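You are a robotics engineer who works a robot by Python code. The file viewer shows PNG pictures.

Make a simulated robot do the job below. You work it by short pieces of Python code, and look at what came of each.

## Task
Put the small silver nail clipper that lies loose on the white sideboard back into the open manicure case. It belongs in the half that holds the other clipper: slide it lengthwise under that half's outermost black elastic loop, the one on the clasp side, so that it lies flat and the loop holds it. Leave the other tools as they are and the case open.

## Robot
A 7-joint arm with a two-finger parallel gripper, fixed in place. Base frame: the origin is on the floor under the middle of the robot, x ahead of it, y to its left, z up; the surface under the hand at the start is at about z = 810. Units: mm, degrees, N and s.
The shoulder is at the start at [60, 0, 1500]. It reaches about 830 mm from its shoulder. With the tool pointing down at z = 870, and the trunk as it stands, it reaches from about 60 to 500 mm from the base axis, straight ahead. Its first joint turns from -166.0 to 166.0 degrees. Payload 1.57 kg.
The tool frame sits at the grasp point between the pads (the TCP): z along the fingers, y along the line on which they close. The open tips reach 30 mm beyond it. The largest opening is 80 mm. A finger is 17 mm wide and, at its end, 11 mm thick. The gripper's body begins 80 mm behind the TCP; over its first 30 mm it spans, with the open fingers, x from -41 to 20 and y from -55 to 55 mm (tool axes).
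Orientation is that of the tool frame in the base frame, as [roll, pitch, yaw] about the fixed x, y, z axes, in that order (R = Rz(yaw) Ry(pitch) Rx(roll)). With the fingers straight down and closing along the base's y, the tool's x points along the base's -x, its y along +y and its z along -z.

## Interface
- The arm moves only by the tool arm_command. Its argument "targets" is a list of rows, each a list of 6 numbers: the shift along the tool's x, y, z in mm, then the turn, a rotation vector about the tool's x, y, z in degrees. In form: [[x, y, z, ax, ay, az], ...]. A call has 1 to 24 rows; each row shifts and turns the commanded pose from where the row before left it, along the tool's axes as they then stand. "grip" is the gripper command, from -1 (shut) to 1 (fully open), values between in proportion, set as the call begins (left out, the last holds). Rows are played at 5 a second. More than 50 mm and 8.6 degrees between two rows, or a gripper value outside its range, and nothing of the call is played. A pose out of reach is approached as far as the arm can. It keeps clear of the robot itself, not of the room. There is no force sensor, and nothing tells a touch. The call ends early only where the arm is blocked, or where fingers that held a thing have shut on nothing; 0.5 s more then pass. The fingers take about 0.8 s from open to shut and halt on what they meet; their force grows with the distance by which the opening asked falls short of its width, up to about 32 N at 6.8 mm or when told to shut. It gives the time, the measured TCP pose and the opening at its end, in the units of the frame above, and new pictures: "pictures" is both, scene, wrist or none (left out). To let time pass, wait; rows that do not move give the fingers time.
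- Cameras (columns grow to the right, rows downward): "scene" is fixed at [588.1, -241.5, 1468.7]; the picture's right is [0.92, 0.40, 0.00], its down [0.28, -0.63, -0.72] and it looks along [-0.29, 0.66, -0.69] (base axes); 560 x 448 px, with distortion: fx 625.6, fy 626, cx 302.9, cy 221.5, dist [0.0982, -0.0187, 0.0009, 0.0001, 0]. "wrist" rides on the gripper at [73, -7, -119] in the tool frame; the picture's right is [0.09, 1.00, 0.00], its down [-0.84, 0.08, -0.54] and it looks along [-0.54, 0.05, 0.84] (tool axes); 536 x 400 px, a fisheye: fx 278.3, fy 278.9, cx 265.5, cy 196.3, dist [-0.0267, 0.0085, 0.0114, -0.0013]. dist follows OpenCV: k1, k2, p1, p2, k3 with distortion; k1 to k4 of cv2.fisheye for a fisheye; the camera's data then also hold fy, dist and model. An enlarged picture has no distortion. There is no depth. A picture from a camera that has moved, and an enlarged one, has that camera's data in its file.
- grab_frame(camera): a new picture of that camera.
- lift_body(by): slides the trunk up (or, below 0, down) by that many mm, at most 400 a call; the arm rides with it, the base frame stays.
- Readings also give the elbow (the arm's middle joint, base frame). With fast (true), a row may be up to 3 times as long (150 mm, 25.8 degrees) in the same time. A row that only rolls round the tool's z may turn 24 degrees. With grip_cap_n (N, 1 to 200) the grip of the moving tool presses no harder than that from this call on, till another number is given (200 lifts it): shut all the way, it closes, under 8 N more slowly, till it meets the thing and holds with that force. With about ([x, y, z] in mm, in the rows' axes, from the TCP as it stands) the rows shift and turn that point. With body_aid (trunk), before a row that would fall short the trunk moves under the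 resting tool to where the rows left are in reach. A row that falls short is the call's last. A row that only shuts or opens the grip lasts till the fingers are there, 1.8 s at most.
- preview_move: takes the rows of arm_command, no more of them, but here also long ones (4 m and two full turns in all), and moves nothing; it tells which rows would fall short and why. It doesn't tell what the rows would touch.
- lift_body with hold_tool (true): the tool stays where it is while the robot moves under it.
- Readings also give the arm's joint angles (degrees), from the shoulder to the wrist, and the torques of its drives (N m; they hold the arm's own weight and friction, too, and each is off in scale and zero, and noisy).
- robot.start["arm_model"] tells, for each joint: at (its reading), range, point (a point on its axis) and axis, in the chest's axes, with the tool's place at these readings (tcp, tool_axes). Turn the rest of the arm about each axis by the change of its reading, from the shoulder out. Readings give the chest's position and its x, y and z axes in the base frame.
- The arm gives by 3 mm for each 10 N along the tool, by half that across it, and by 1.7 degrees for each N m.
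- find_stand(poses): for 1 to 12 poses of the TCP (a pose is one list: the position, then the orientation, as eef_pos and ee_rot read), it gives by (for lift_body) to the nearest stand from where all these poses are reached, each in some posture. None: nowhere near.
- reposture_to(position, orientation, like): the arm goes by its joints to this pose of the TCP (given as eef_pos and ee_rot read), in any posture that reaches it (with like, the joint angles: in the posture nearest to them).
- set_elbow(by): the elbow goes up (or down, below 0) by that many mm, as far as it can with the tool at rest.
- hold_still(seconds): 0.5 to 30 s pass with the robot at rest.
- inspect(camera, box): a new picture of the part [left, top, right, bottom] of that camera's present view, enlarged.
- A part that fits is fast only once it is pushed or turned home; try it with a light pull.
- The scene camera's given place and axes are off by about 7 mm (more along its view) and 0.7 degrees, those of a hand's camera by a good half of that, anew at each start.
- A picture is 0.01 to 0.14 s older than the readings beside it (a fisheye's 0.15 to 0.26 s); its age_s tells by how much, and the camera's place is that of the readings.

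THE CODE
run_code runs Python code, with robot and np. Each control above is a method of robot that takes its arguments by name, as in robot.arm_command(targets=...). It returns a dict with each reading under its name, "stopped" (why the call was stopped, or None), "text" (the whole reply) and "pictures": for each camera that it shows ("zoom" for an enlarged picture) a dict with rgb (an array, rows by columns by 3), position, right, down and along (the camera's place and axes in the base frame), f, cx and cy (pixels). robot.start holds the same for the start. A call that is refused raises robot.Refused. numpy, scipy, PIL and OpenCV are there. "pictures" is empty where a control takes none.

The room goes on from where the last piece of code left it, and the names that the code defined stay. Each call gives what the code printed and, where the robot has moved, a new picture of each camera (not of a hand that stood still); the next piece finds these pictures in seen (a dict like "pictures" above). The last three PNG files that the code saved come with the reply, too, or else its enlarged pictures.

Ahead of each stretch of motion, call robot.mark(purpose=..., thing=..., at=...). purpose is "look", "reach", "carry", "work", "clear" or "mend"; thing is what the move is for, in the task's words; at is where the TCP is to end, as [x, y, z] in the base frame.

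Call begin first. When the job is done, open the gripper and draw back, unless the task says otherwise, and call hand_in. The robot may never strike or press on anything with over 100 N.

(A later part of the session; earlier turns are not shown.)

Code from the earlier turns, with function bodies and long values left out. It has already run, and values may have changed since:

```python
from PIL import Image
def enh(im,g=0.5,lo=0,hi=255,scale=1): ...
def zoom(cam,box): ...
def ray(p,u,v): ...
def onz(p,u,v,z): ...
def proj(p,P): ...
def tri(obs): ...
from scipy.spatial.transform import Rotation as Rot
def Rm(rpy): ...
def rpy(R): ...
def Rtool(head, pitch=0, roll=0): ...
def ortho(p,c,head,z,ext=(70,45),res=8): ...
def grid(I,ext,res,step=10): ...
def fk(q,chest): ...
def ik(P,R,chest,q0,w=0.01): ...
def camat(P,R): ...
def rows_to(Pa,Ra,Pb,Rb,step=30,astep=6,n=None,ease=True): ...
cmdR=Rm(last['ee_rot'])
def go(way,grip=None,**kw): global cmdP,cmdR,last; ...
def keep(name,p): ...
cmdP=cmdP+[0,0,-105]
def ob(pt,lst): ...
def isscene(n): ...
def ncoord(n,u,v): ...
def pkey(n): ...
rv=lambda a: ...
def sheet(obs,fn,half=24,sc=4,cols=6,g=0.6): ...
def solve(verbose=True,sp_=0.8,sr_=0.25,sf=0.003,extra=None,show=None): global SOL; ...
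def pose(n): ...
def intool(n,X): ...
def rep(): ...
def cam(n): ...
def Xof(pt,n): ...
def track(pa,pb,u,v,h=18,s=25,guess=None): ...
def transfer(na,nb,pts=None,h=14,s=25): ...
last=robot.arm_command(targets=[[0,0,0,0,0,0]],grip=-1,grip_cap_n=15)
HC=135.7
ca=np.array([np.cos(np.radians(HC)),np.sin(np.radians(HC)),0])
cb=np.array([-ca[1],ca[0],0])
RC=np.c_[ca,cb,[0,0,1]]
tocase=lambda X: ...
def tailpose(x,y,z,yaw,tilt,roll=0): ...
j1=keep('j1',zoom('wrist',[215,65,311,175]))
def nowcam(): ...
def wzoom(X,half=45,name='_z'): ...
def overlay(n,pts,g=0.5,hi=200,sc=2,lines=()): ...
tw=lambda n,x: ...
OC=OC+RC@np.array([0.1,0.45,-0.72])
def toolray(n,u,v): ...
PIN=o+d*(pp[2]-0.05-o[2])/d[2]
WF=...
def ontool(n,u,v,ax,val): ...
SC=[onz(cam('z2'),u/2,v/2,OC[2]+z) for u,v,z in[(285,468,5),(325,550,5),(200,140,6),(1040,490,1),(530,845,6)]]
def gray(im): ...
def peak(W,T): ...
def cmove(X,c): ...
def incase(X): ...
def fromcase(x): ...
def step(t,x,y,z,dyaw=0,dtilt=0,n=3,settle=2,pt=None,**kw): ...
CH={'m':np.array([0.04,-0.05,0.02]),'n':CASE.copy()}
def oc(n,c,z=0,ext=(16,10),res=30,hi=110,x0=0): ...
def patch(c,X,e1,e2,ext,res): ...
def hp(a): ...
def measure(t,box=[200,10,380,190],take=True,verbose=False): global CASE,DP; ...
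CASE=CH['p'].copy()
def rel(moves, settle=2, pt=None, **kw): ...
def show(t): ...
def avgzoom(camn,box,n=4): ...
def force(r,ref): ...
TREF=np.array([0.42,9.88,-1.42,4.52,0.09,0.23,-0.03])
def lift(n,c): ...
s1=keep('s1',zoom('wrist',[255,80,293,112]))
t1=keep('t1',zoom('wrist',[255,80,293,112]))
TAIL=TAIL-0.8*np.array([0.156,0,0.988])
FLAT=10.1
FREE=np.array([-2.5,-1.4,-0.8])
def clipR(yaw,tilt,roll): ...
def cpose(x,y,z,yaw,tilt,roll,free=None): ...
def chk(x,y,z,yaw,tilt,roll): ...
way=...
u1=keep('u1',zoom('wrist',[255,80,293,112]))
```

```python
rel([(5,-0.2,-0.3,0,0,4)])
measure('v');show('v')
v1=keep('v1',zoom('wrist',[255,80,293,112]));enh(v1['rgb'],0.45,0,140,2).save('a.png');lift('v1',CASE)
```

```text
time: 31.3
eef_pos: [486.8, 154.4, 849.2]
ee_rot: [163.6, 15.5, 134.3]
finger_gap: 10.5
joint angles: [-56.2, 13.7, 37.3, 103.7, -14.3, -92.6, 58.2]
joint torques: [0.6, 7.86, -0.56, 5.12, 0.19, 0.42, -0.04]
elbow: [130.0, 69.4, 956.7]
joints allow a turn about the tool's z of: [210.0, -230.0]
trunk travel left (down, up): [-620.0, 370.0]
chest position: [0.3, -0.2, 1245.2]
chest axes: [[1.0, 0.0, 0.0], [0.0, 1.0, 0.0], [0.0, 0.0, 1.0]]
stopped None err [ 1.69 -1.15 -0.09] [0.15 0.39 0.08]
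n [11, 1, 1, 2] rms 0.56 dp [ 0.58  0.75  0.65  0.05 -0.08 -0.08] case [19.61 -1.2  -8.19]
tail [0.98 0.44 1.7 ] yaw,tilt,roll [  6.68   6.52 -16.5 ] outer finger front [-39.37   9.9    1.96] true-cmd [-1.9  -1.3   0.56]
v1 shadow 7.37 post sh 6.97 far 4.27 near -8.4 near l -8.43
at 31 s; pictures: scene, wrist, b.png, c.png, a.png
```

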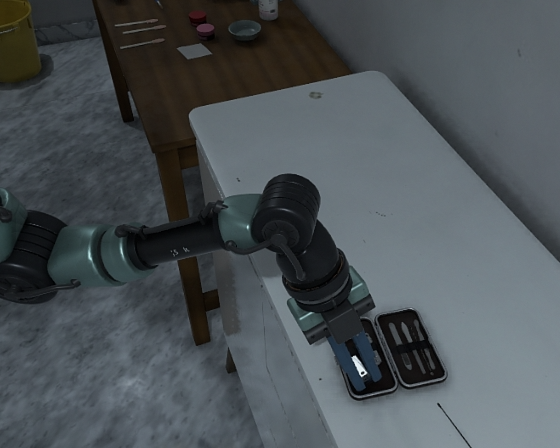

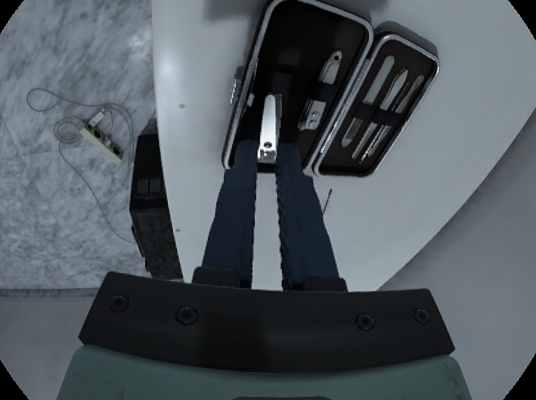

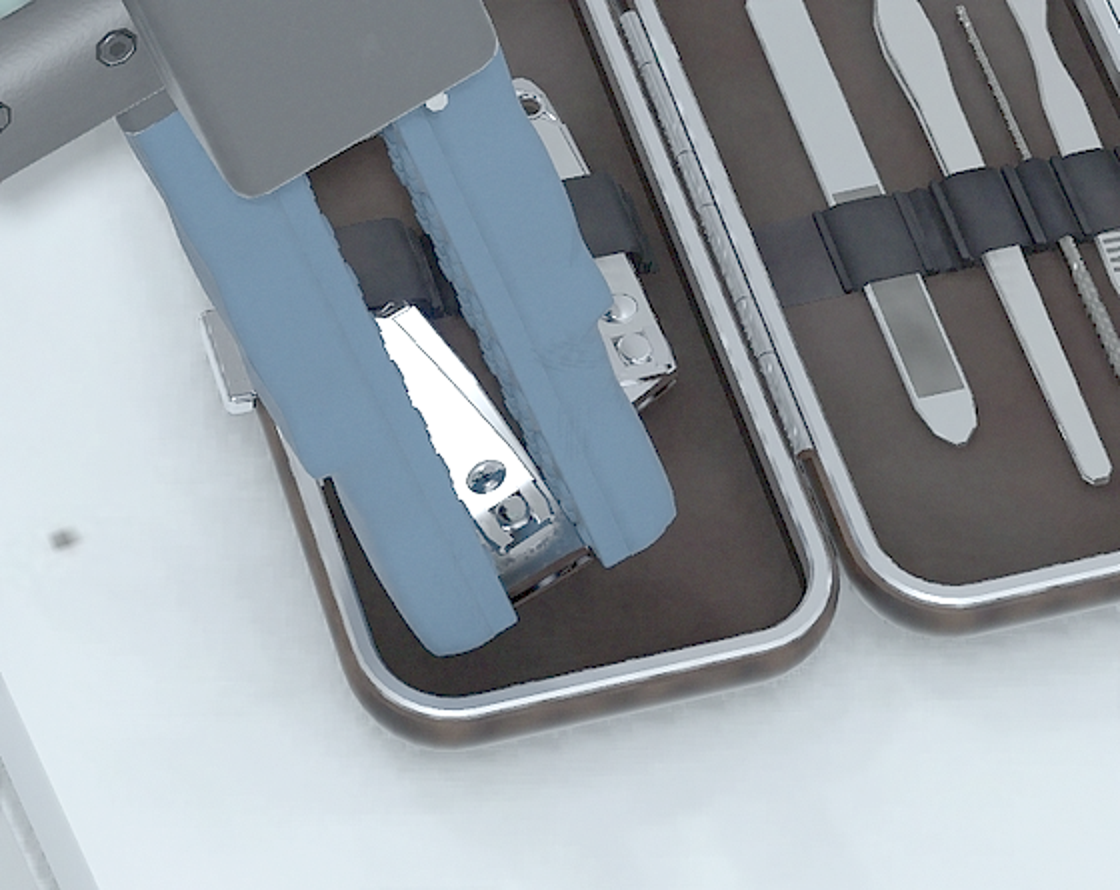

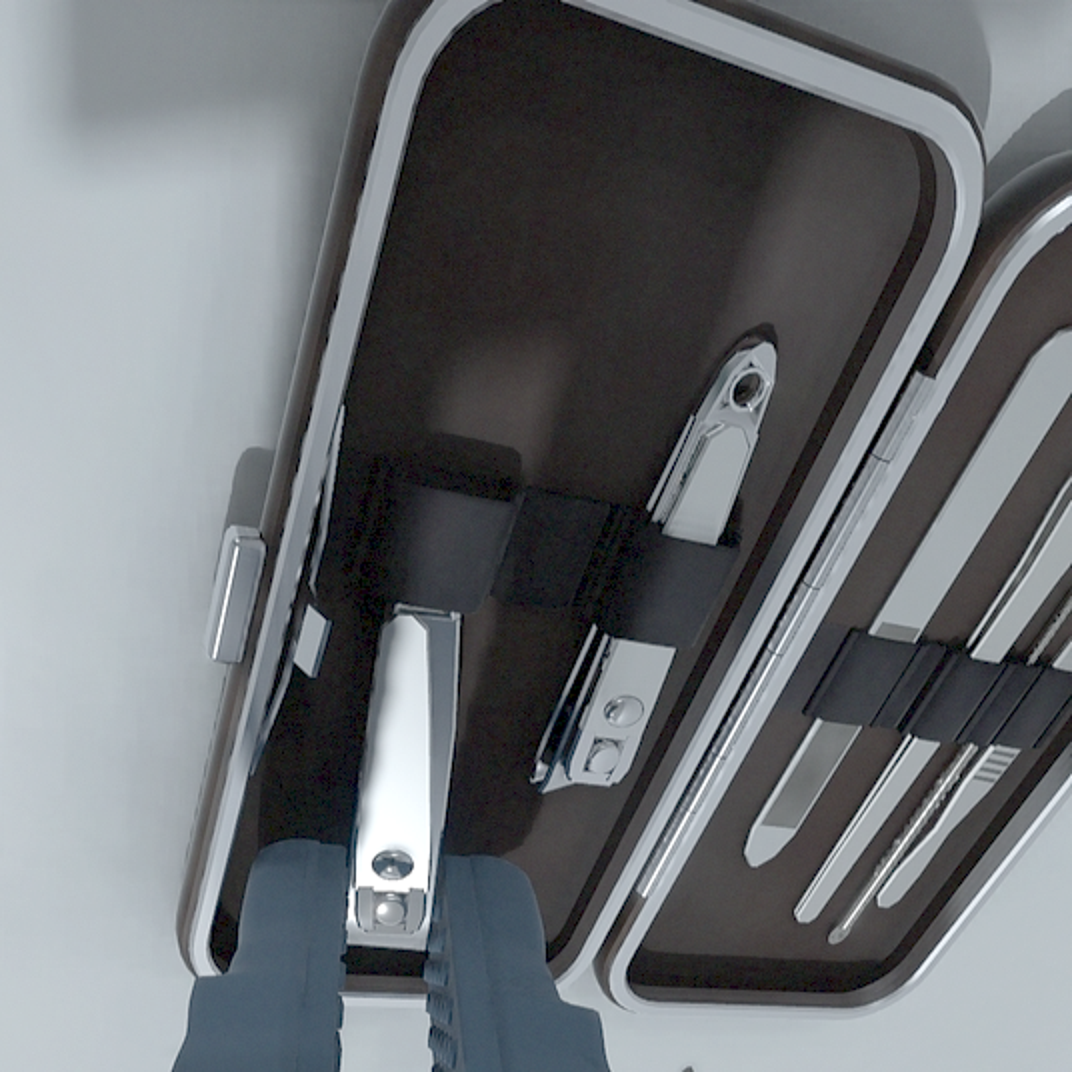

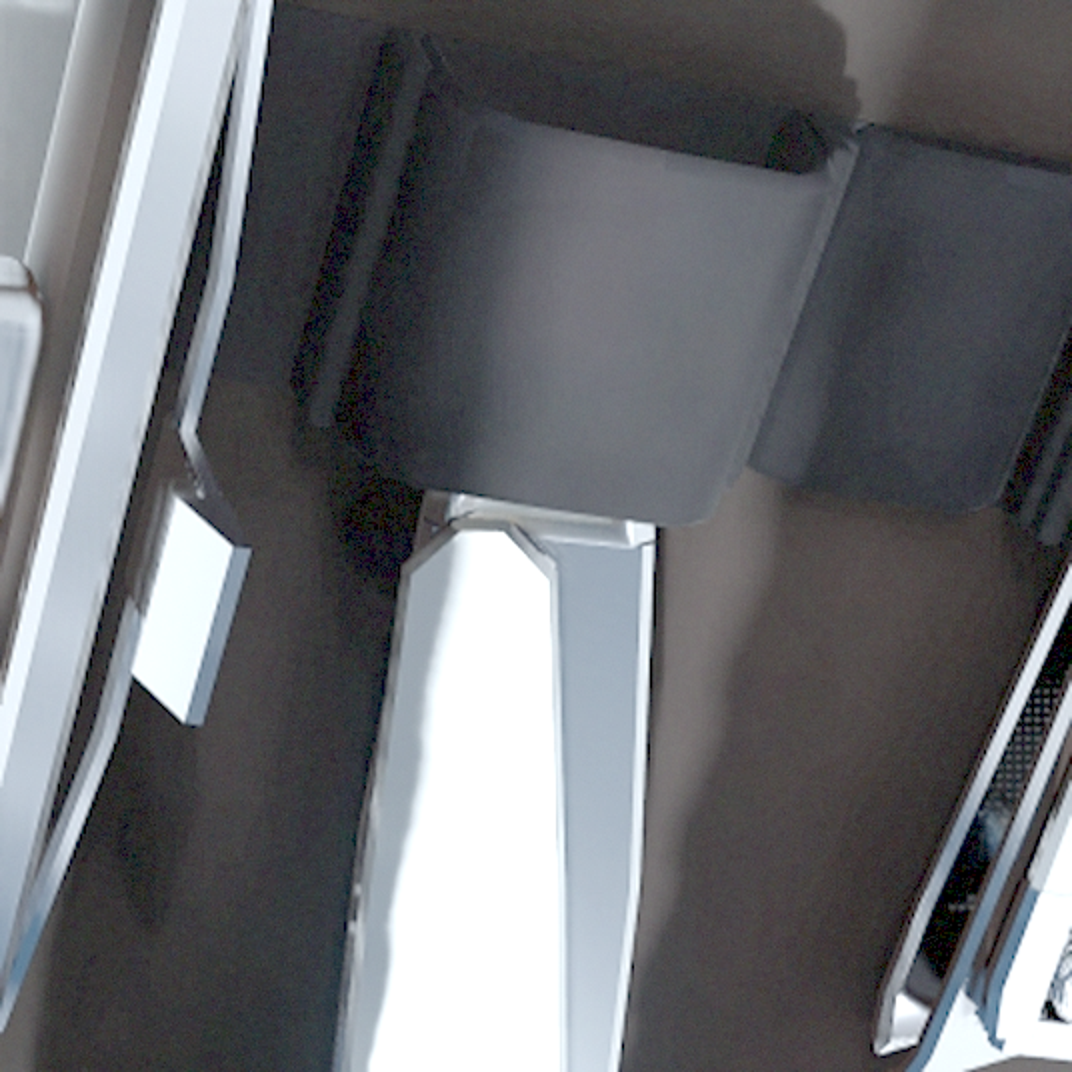

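```python
def ocs(n,z,ext=(62,32),res=8,hi=160,x0=-8,y0=-10):
    c=CH[n[0]] if n!='z2' else np.zeros(3)
    return np.array(grid(enh(ortho(cam(n),cmove(OC+x0*ca+y0*cb,c),HC+c[2],OC[2]+z,ext,res),0.5,0,hi),ext,res,10))
Image.fromarray(np.vstack([ocs('z2',5.5),ocs('vs',5.5)])).save('a.png')
v2=keep('v2',zoom('scene',[342,338,377,366]));enh(v2['rgb'],0.5,0,200,2).save('b.png')
for t in 'uv':
  c=CH[t];Rz=rv([0,0,c[2]])
  for x in [(-59,12,6),(-59,-37,6),(-19.8,-27.5,7),(-14,20,4.5),(20.2,-27.5,2.1),(-40,-63,1),(-59,-49,6)]:
    X=OC+RC@np.array(x,float);Xn=cmove(X,c)
    a=peak(patch(cam(t+'s'),Xn,Rz@ca,Rz@cb,6,5),patch(cam('z2'),X,ca,cb,4,5));b=peak(patch(cam(t+'w'),Xn,Rz@ca,Rz@cb,6,5),patch(cam('j3'),X,ca,cb,4,5))
    print(t,x,np.array(a)/[5,5,1],np.array(b)/[5,5,1])
```

```text
u (-59, 12, 6) [0.04 0.14 0.95] [4.03 0.98 0.41]
u (-59, -37, 6) [ 0.16 -0.03  0.96] [ 0.74 -1.22  0.88]
u (-19.8, -27.5, 7) [-0.03  0.02  0.76] [-0.02  0.05  0.79]
u (-14, 20, 4.5) [0.2  0.11 0.68] [-0.25 -0.2   0.6 ]
u (20.2, -27.5, 2.1) [-0.05  0.06  0.73] [0.14 0.   0.83]
u (-40, -63, 1) [0.01 0.12 0.98] [0.03 0.15 0.99]
u (-59, -49, 6) [0.06 0.11 0.97] [-0.14 -0.27  0.98]
v (-59, 12, 6) [0.18 0.39 0.95] [2.2  1.11 0.63]
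v (-59, -37, 6) [0.21 0.03 0.95] [ 3.27 -1.12  0.56]
v (-19.8, -27.5, 7) [-0.05  0.    0.73] [0.04 0.1  0.78]
v (-14, 20, 4.5) [0.14 0.17 0.75] [-0.11 -0.2   0.59]
v (20.2, -27.5, 2.1) [-0.06  0.08  0.72] [0.16 0.02 0.83]
v (-40, -63, 1) [0.03 0.13 0.98] [0.02 0.17 0.99]
v (-59, -49, 6) [0.07 0.12 0.97] [-0.1  -0.29  0.97]
at 31 s; pictures: a.png, b.png
```

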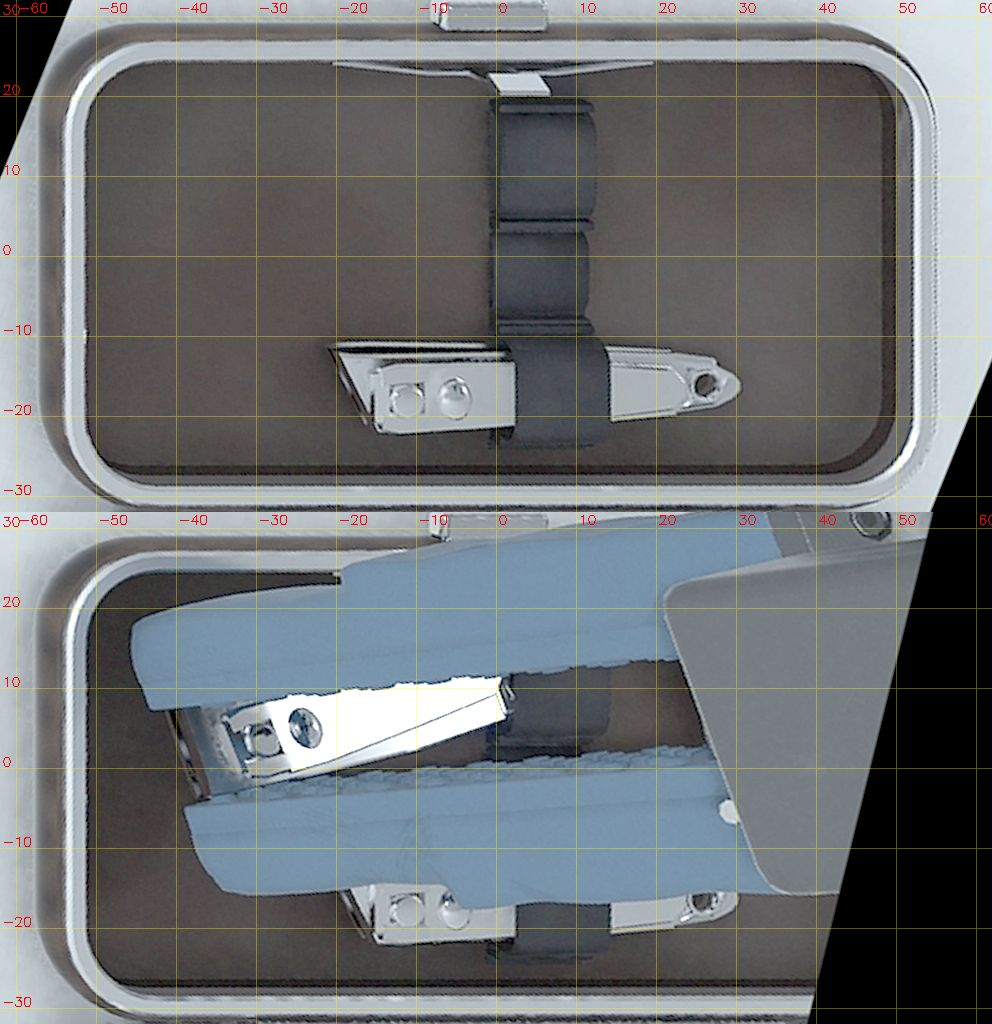

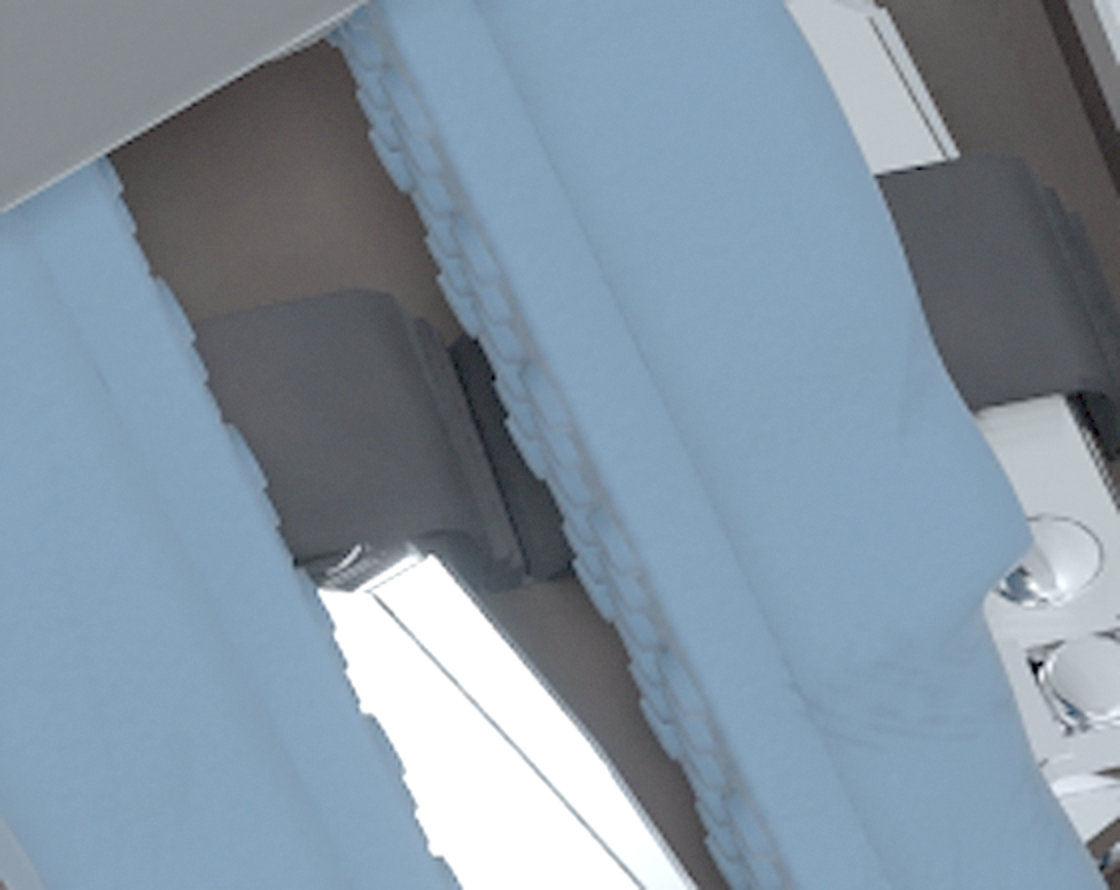

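```python
TREF2=(np.array([0.49, 8.12, -0.85, 4.74, 0.16, 0.36, -0.07])+np.array(last['joint torques']))/2
def rel(moves,settle=2,pt=None,**kw):
    # moves: (dx,dy,dz in present case axes, dyaw, dtilt, rows[, droll])
    pt=TAIL if pt is None else np.array(pt);P,R=cmdP,cmdR;way=[];A=rv([0,0,CASE[2]])@RC
    for m in moves:
        dx,dy,dz,dyaw,dtilt,n=m[:6];dr=m[6] if len(m)>6 else 0
        ax=R@rv([0,FLAT,0])@np.array([1.,0,0]);left=np.cross([0,0,1],ax);left/=np.linalg.norm(left)
        R2=rv([0,0,dyaw])@rv(left*dtilt)@rv(-ax*dr)@R;P=P+R@pt+A@np.array([dx,dy,dz])-R2@pt;R=R2;way.append((P,R,dict(n=n)))
    if settle:way.append((P,R,dict(n=settle)))
    return go(way,**kw)
def att(t):
    R=rv([0,0,-CASE[2]])@pose(t+'w')[1]@rv([0,FLAT,0]);e=rpy(R);print('clipper yaw,tilt,roll',np.array([e[2]-HC,e[1],180-(e[0]%360)]))
SC+=[OC+RC@np.array(x,float) for x in[(-59,-37,6),(-59,-49,6)]]
rel([(0,0.3,-2.3,-1.5,1.5,3)],grip=-1,grip_cap_n=200)
measure('w');att('w');print(force(last,TREF2))
w1=keep('w1',zoom('wrist',[255,80,293,112]));enh(w1['rgb'],0.45,0,140,2).save('a.png');lift('w1',CASE)
w2=keep('w2',zoom('scene',[342,338,377,366]));enh(w2['rgb'],0.5,0,200,2).save('b.png')
print(track(v1,w1,270,280,h=12))
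```

```text
time: 32.4
eef_pos: [484.7, 156.3, 847.2]
ee_rot: [163.6, 17.0, 133.0]
finger_gap: 10.5
joint angles: [-57.1, 13.1, 36.7, 103.9, -16.1, -91.9, 60.4]
joint torques: [0.37, 7.39, -0.63, 4.39, 0.22, 0.28, -0.05]
elbow: [125.9, 65.8, 958.7]
joints allow a turn about the tool's z of: [210.0, -240.0]
trunk travel left (down, up): [-620.0, 370.0]
chest position: [0.3, -0.3, 1245.2]
chest axes: [[1.0, 0.0, 0.0], [0.0, 1.0, 0.0001], [0.0, -0.0001, 1.0]]
stopped None err [ 1.33  0.83 -0.76] [ 0.16  0.45 -0.12]
n [11, 1, 0, 4] rms 0.37 dp [ 1.43 -1.1   1.49  0.24 -0.15  0.04] case [20.13 -0.94 -8.52]
tail [ 0.39  0.07 -0.36] yaw,tilt,roll [  5.77   7.93 -16.69] outer finger front [-39.8   10.13   0.81] true-cmd [-2.16 -1.74  0.73]
clipper yaw,tilt,roll [ 8.68  7.23 16.08]
[-0.05 -0.14 -1.54]
w1 shadow 7.2 post sh 7.2 far 4.37 near -8.17 near l -9.97
(array([269.83, 284.21]), 0.9940184950828552)
at 32 s; pictures: scene, wrist, a.png, b.png
```

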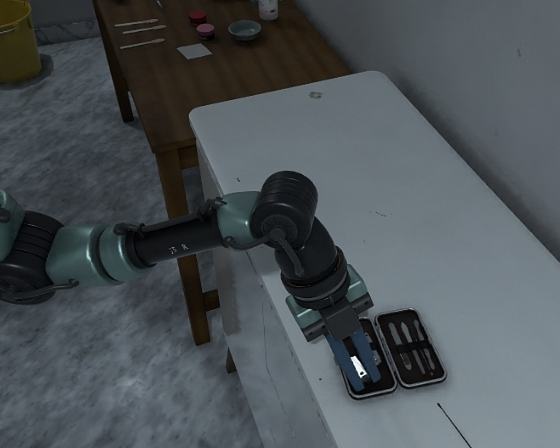

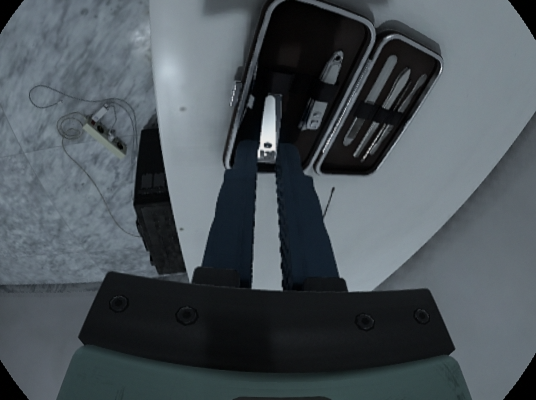

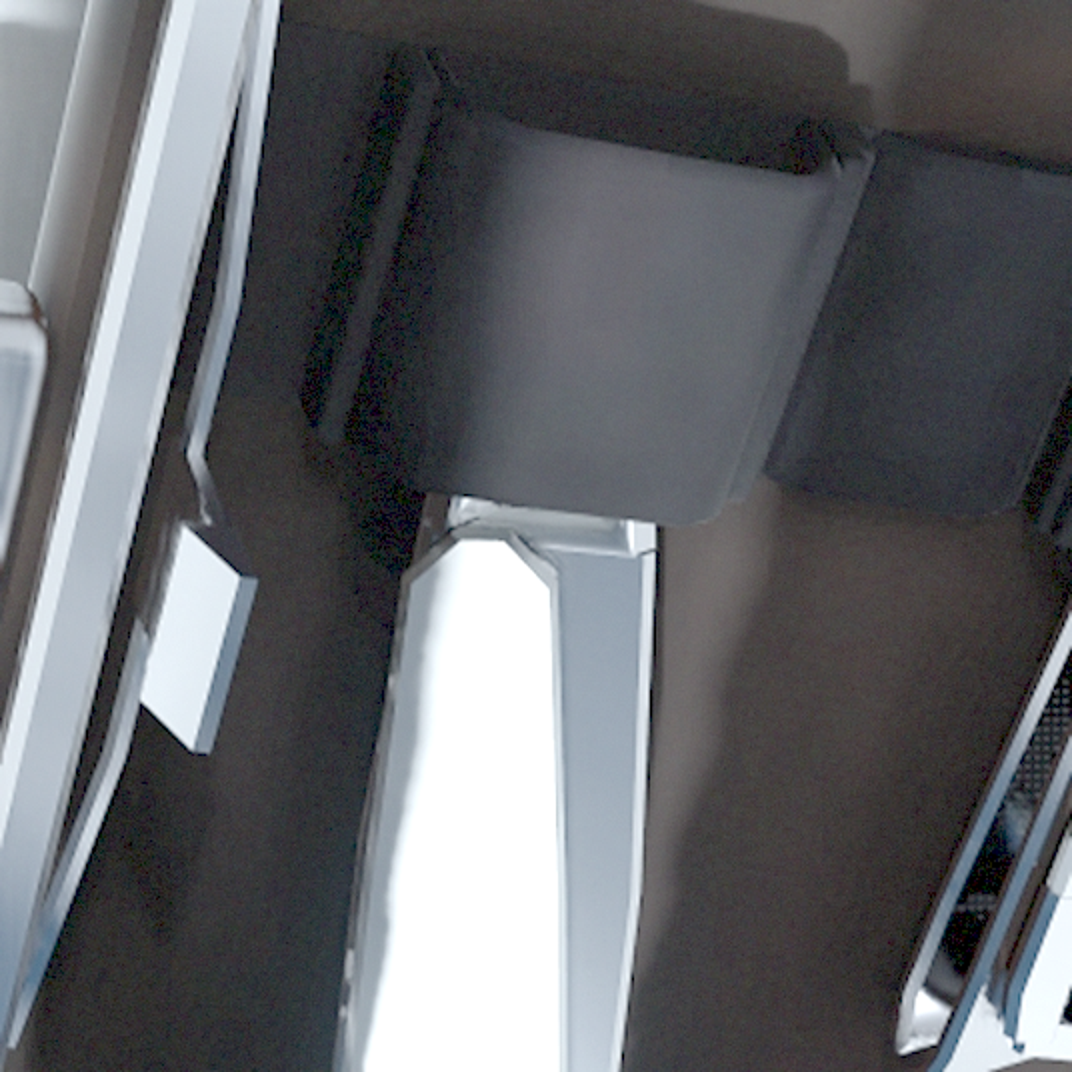

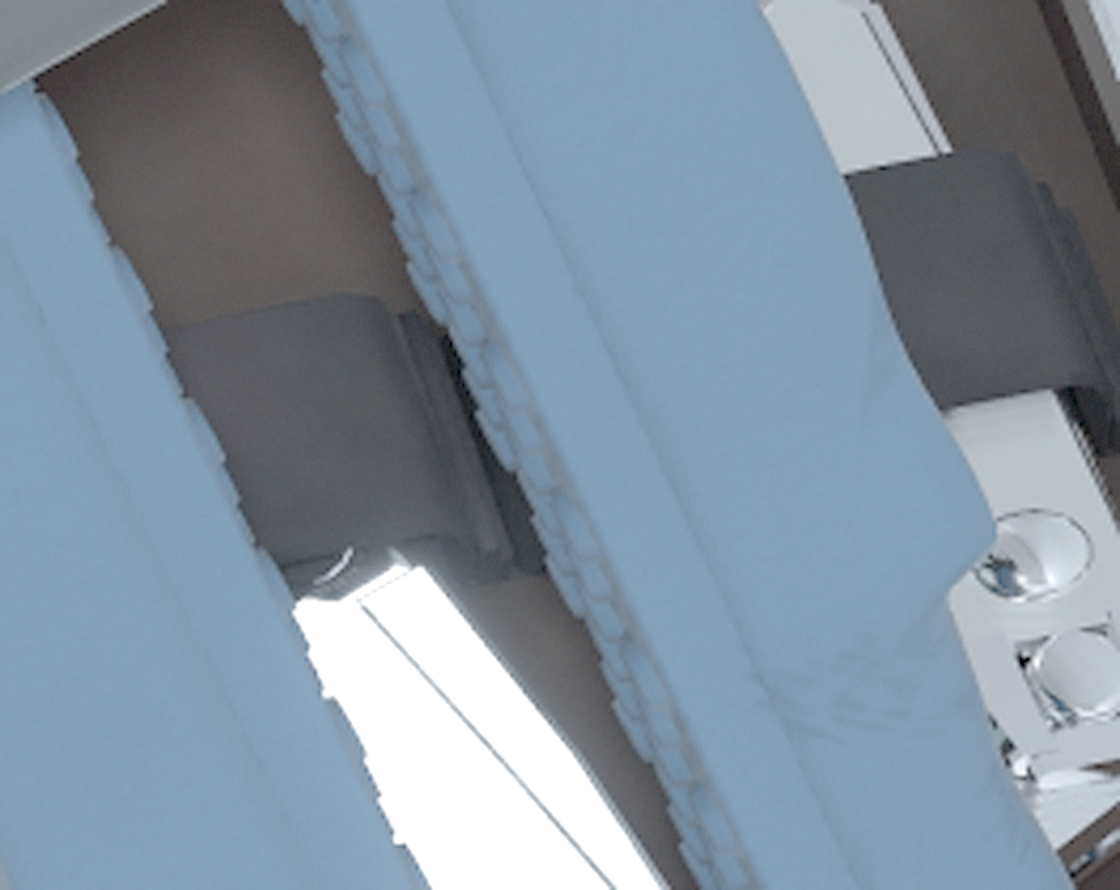

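```python
rel([(4.0,1.7,-0.6,0.3,1.1,4)])
measure('x');att('x');print(force(last,TREF2))
x1=keep('x1',zoom('wrist',[255,80,293,112]));enh(x1['rgb'],0.45,0,140,2).save('a.png');lift('x1',CASE)
x2=keep('x2',zoom('scene',[340,335,375,363]));enh(x2['rgb'],0.5,0,200,2).save('b.png')
```

```text
time: 33.7
eef_pos: [481.3, 156.3, 847.6]
ee_rot: [163.5, 18.1, 132.9]
finger_gap: 10.5
joint angles: [-58.0, 12.0, 36.0, 104.6, -16.8, -91.5, 61.8]
joint torques: [0.35, 7.18, -0.92, 4.84, 0.19, 0.38, -0.02]
elbow: [121.8, 63.9, 956.0]
joints allow a turn about the tool's z of: [210.0, -240.0]
trunk travel left (down, up): [-620.0, 370.0]
chest position: [0.3, -0.2, 1245.2]
chest axes: [[1.0, 0.0, 0.0], [0.0, 1.0, 0.0], [0.0, 0.0, 1.0]]
stopped None err [ 2.04 -1.91 -0.46] [0.23 0.34 0.23]
n [11, 1, 0, 4] rms 0.54 dp [ 1.03  1.16  0.17  0.36 -0.26  0.16] case [23.61 -0.06 -9.73]
tail [ 0.51  0.17 -1.95] yaw,tilt,roll [  6.95   9.01 -16.96] outer finger front [-39.86   9.36  -0.1 ] true-cmd [-2.72 -1.6  -0.29]
clipper yaw,tilt,roll [ 9.91  8.33 16.28]
[-0.15 -0.22 -0.8 ]
x1 shadow 9.1 post sh 7.87 far 4.3 near -8.9 near l -8.8
at 34 s; pictures: scene, wrist, a.png, b.png
```

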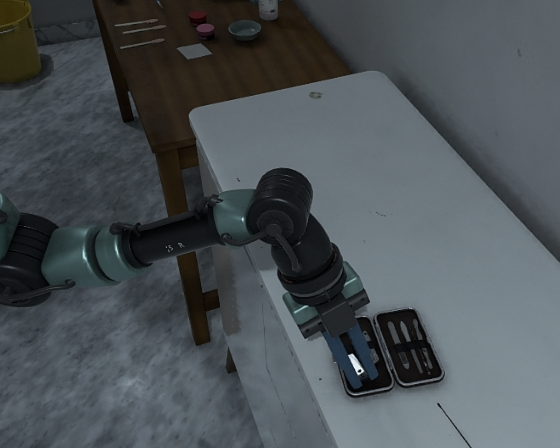

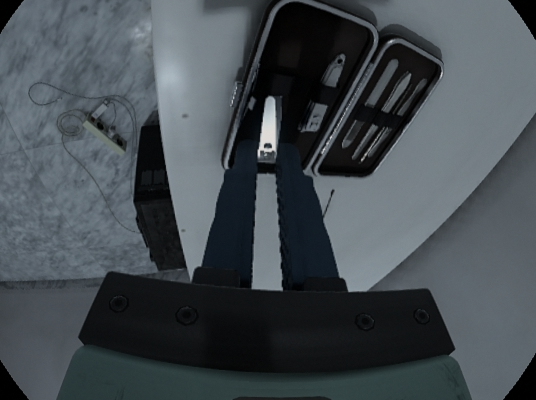

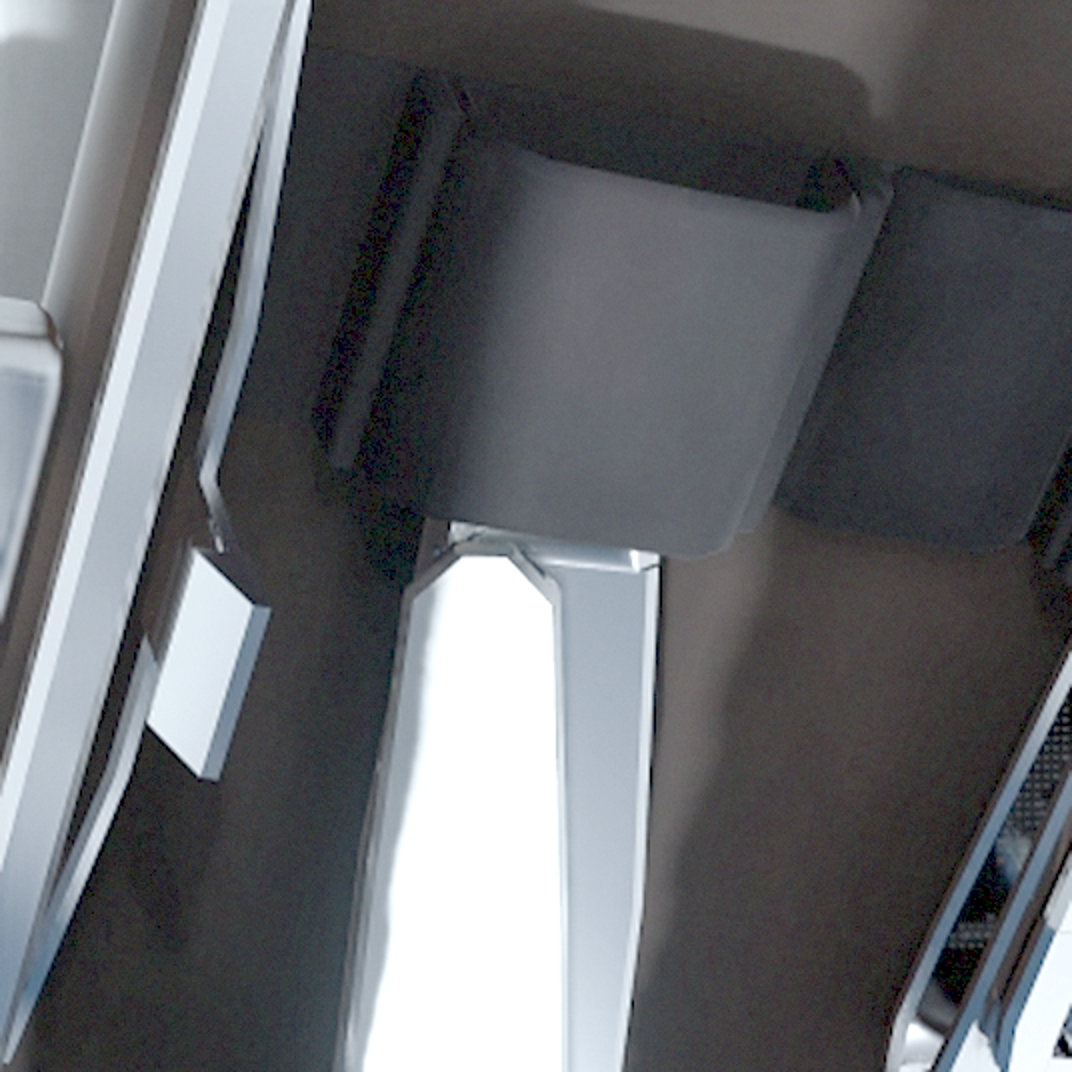

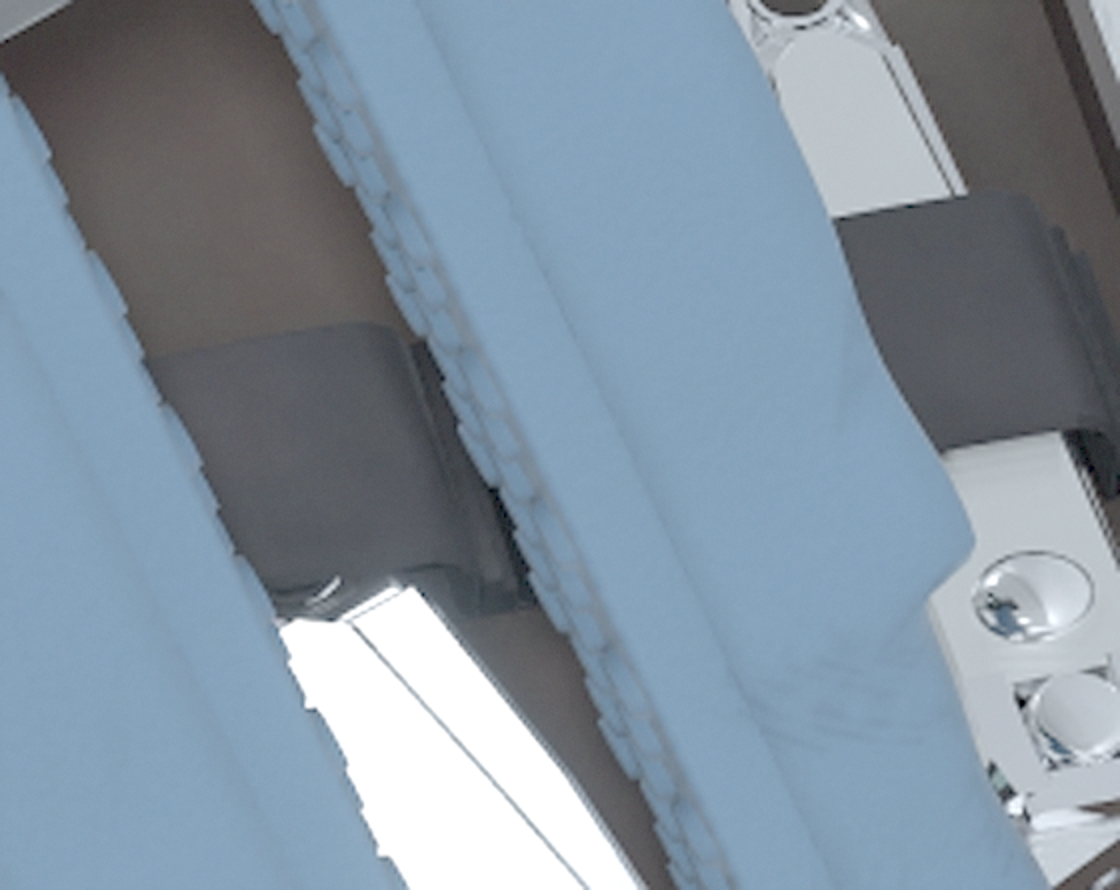

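```python
x3=keep('x3',zoom('scene',[338,358,383,394]));x4=keep('x4',zoom('wrist',[215,65,311,175]))
Image.fromarray(overlay('x3',['T+b','T-b',tw('x3',PIN)])).save('a.png')
Image.fromarray(np.hstack([np.array(enh(p['rgb'][:,130:400],0.45,0,200,2)) for p in (j1,x4)])).save('b.png')
Image.fromarray(overlay('xw',[cmove(X,CASE) if c else X for X,_,c in WF])).save('c.png')
measure('x',take=False,verbose=True)
```

```text
w xs [550.9  192.2  814.51] [ 0.13 -0.13]
w xs [511.3  120.84 819.51] [ 0.13 -0.02]
w xs [548.1  157.54 819.51] [0.47 0.63]
w xs [556.49 166.12 819.51] [ 0.32 -0.14]
w xw [484.75 206.06 815.69] [0.21 0.38]
w xw [509.11 182.24 820.06] [0.68 0.16]
w xw [513.54 177.96 820.67] [0.56 0.37]
w xw [461.86 170.28 818.75] [-0.22 -0.18]
w xw [490.4  142.44 818.82] [-0.48 -1.96]
w xw [575.59 199.09 814.69] [-0.64 -0.04]
w xx [445.53 141.46 810.43] [0.23 0.14]
w xw [550.7  191.44 814.31] [ 0.03 -0.09]
w xw [566.8  195.4  815.01] [ 0.17 -0.1 ]
w xw [515.44 170.7  817.51] [-1.32 -0.16]
w xw [476.36 147.7  818.51] [-0.33 -0.08]
w xw [467.84 156.2  818.51] [-0.37 -0.74]
n [11, 1, 0, 4] rms 0.54 dp [ 1.01  1.21  0.23  0.32 -0.23  0.12] case [23.64 -0.11 -9.78]
tail [ 0.52  0.21 -1.9 ] yaw,tilt,roll [  6.98   9.02 -16.91] outer finger front [-39.86   9.38  -0.03] true-cmd [-2.67 -1.62 -0.22]
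at 34 s; pictures: a.png, b.png, c.png
```

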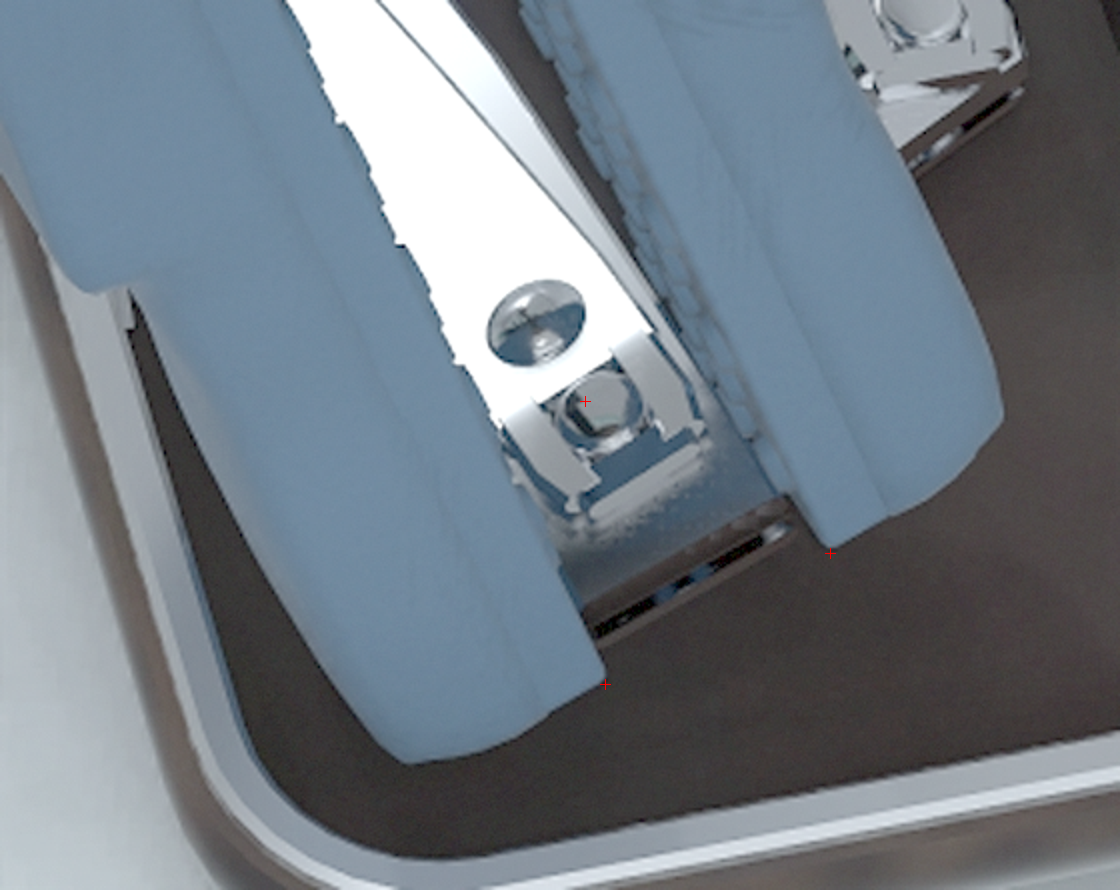

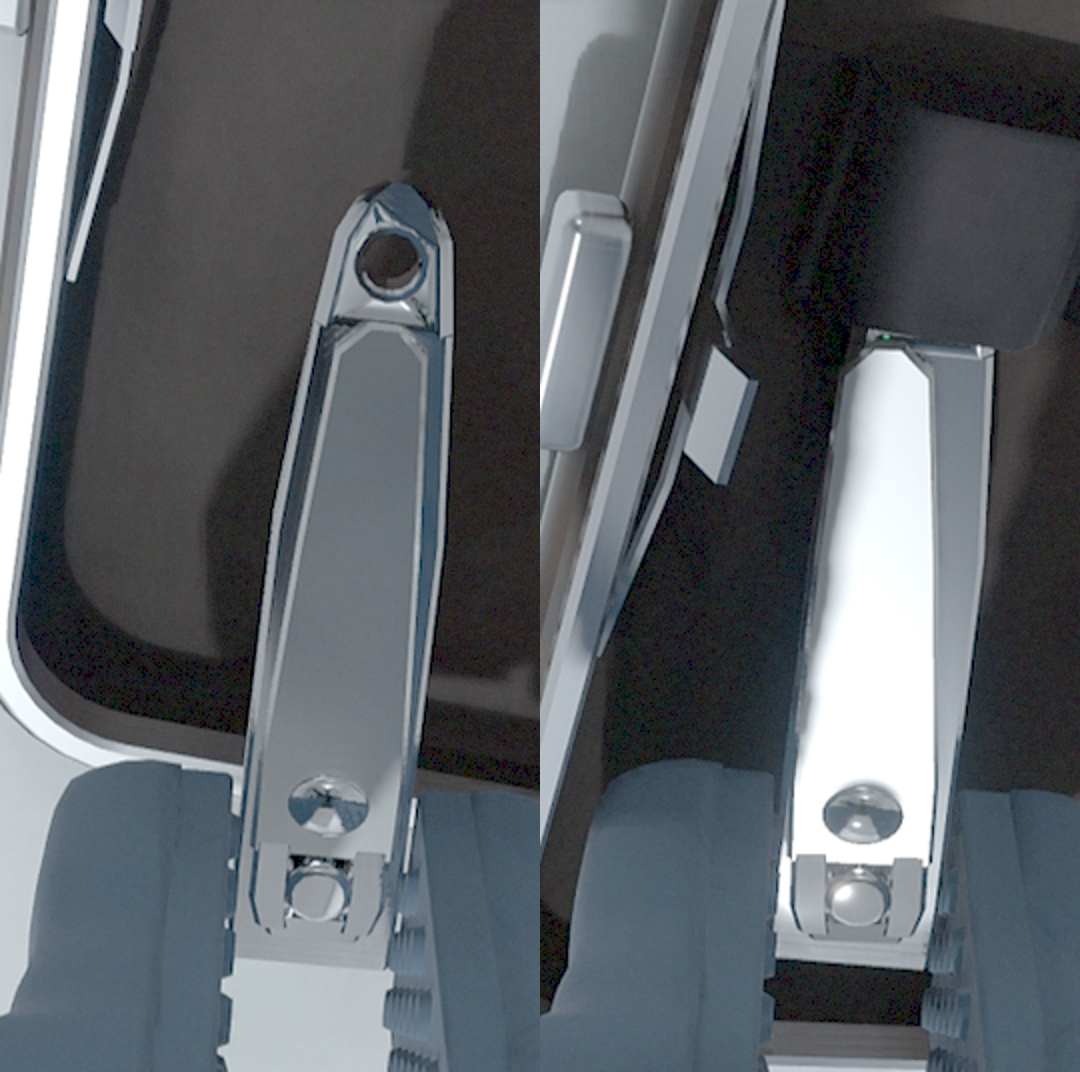

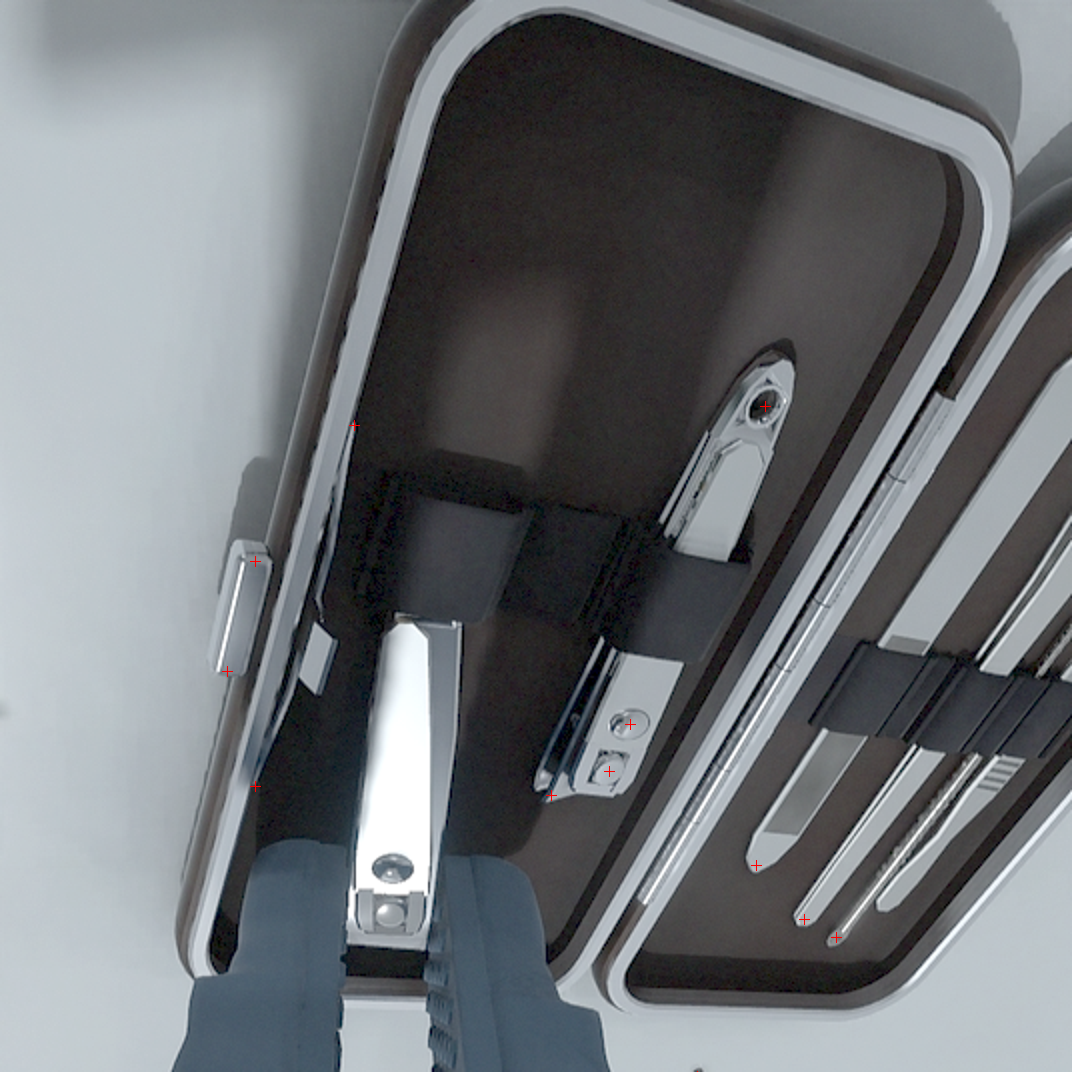

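```python
x5=keep('x5',zoom('scene',[346,348,360,359]))
enh(x5['rgb'],0.6,0,255,2).save('a.png')
ims=[]
for z in (4.0,5.0):
    ims.append(np.hstack([oc(n,CH['x'],z=z,ext=(7,7),res=38,hi=hi,x0=-6) for n,hi in(('x1',140),('x2',255))]))
Image.fromarray(np.vstack(ims)).save('b.png')
for nm,a,b in [('lever end R',(507,555),(322,618)),('flank R',(553,603),(345,622)),('body corner',(659,566),(413,588))]:
    X,e=tri([(cam('x1'),a[0]/2,a[1]/2),(cam('x2'),b[0]/2,b[1]/2)]);print(nm,incase(X),e,intool('x1',X))
for n in('x1','x2'):
    d=incase(cam(n)['position'])-[-6,0,4];print(d/d[2])
X,e=tri([(cam('x4'),(860-540)/2+130,903/2),(cam('x3'),603/2,405/2)]);print('pin',incase(X),e,intool('x1',X),PIN)
```

```text
lever end R [-7.16  0.88  3.62] [0.49, 0.49] [37.06 -0.54 20.99]
flank R [-8.02 -0.25  4.69] [0.01, 0.01] [35.78  0.64 20.6 ]
body corner [-6.53 -3.69  4.  ] [0.15, 0.15] [37.01  3.99 21.96]
[0.54 0.49 1.  ]
[-0.64  0.23  1.  ]
pin [-40.91  -5.17  11.31] [0.14, 0.14] [ 2.12  0.33 24.68] [ 2.82 -0.17 24.4 ]
at 34 s; pictures: a.png, b.png
```

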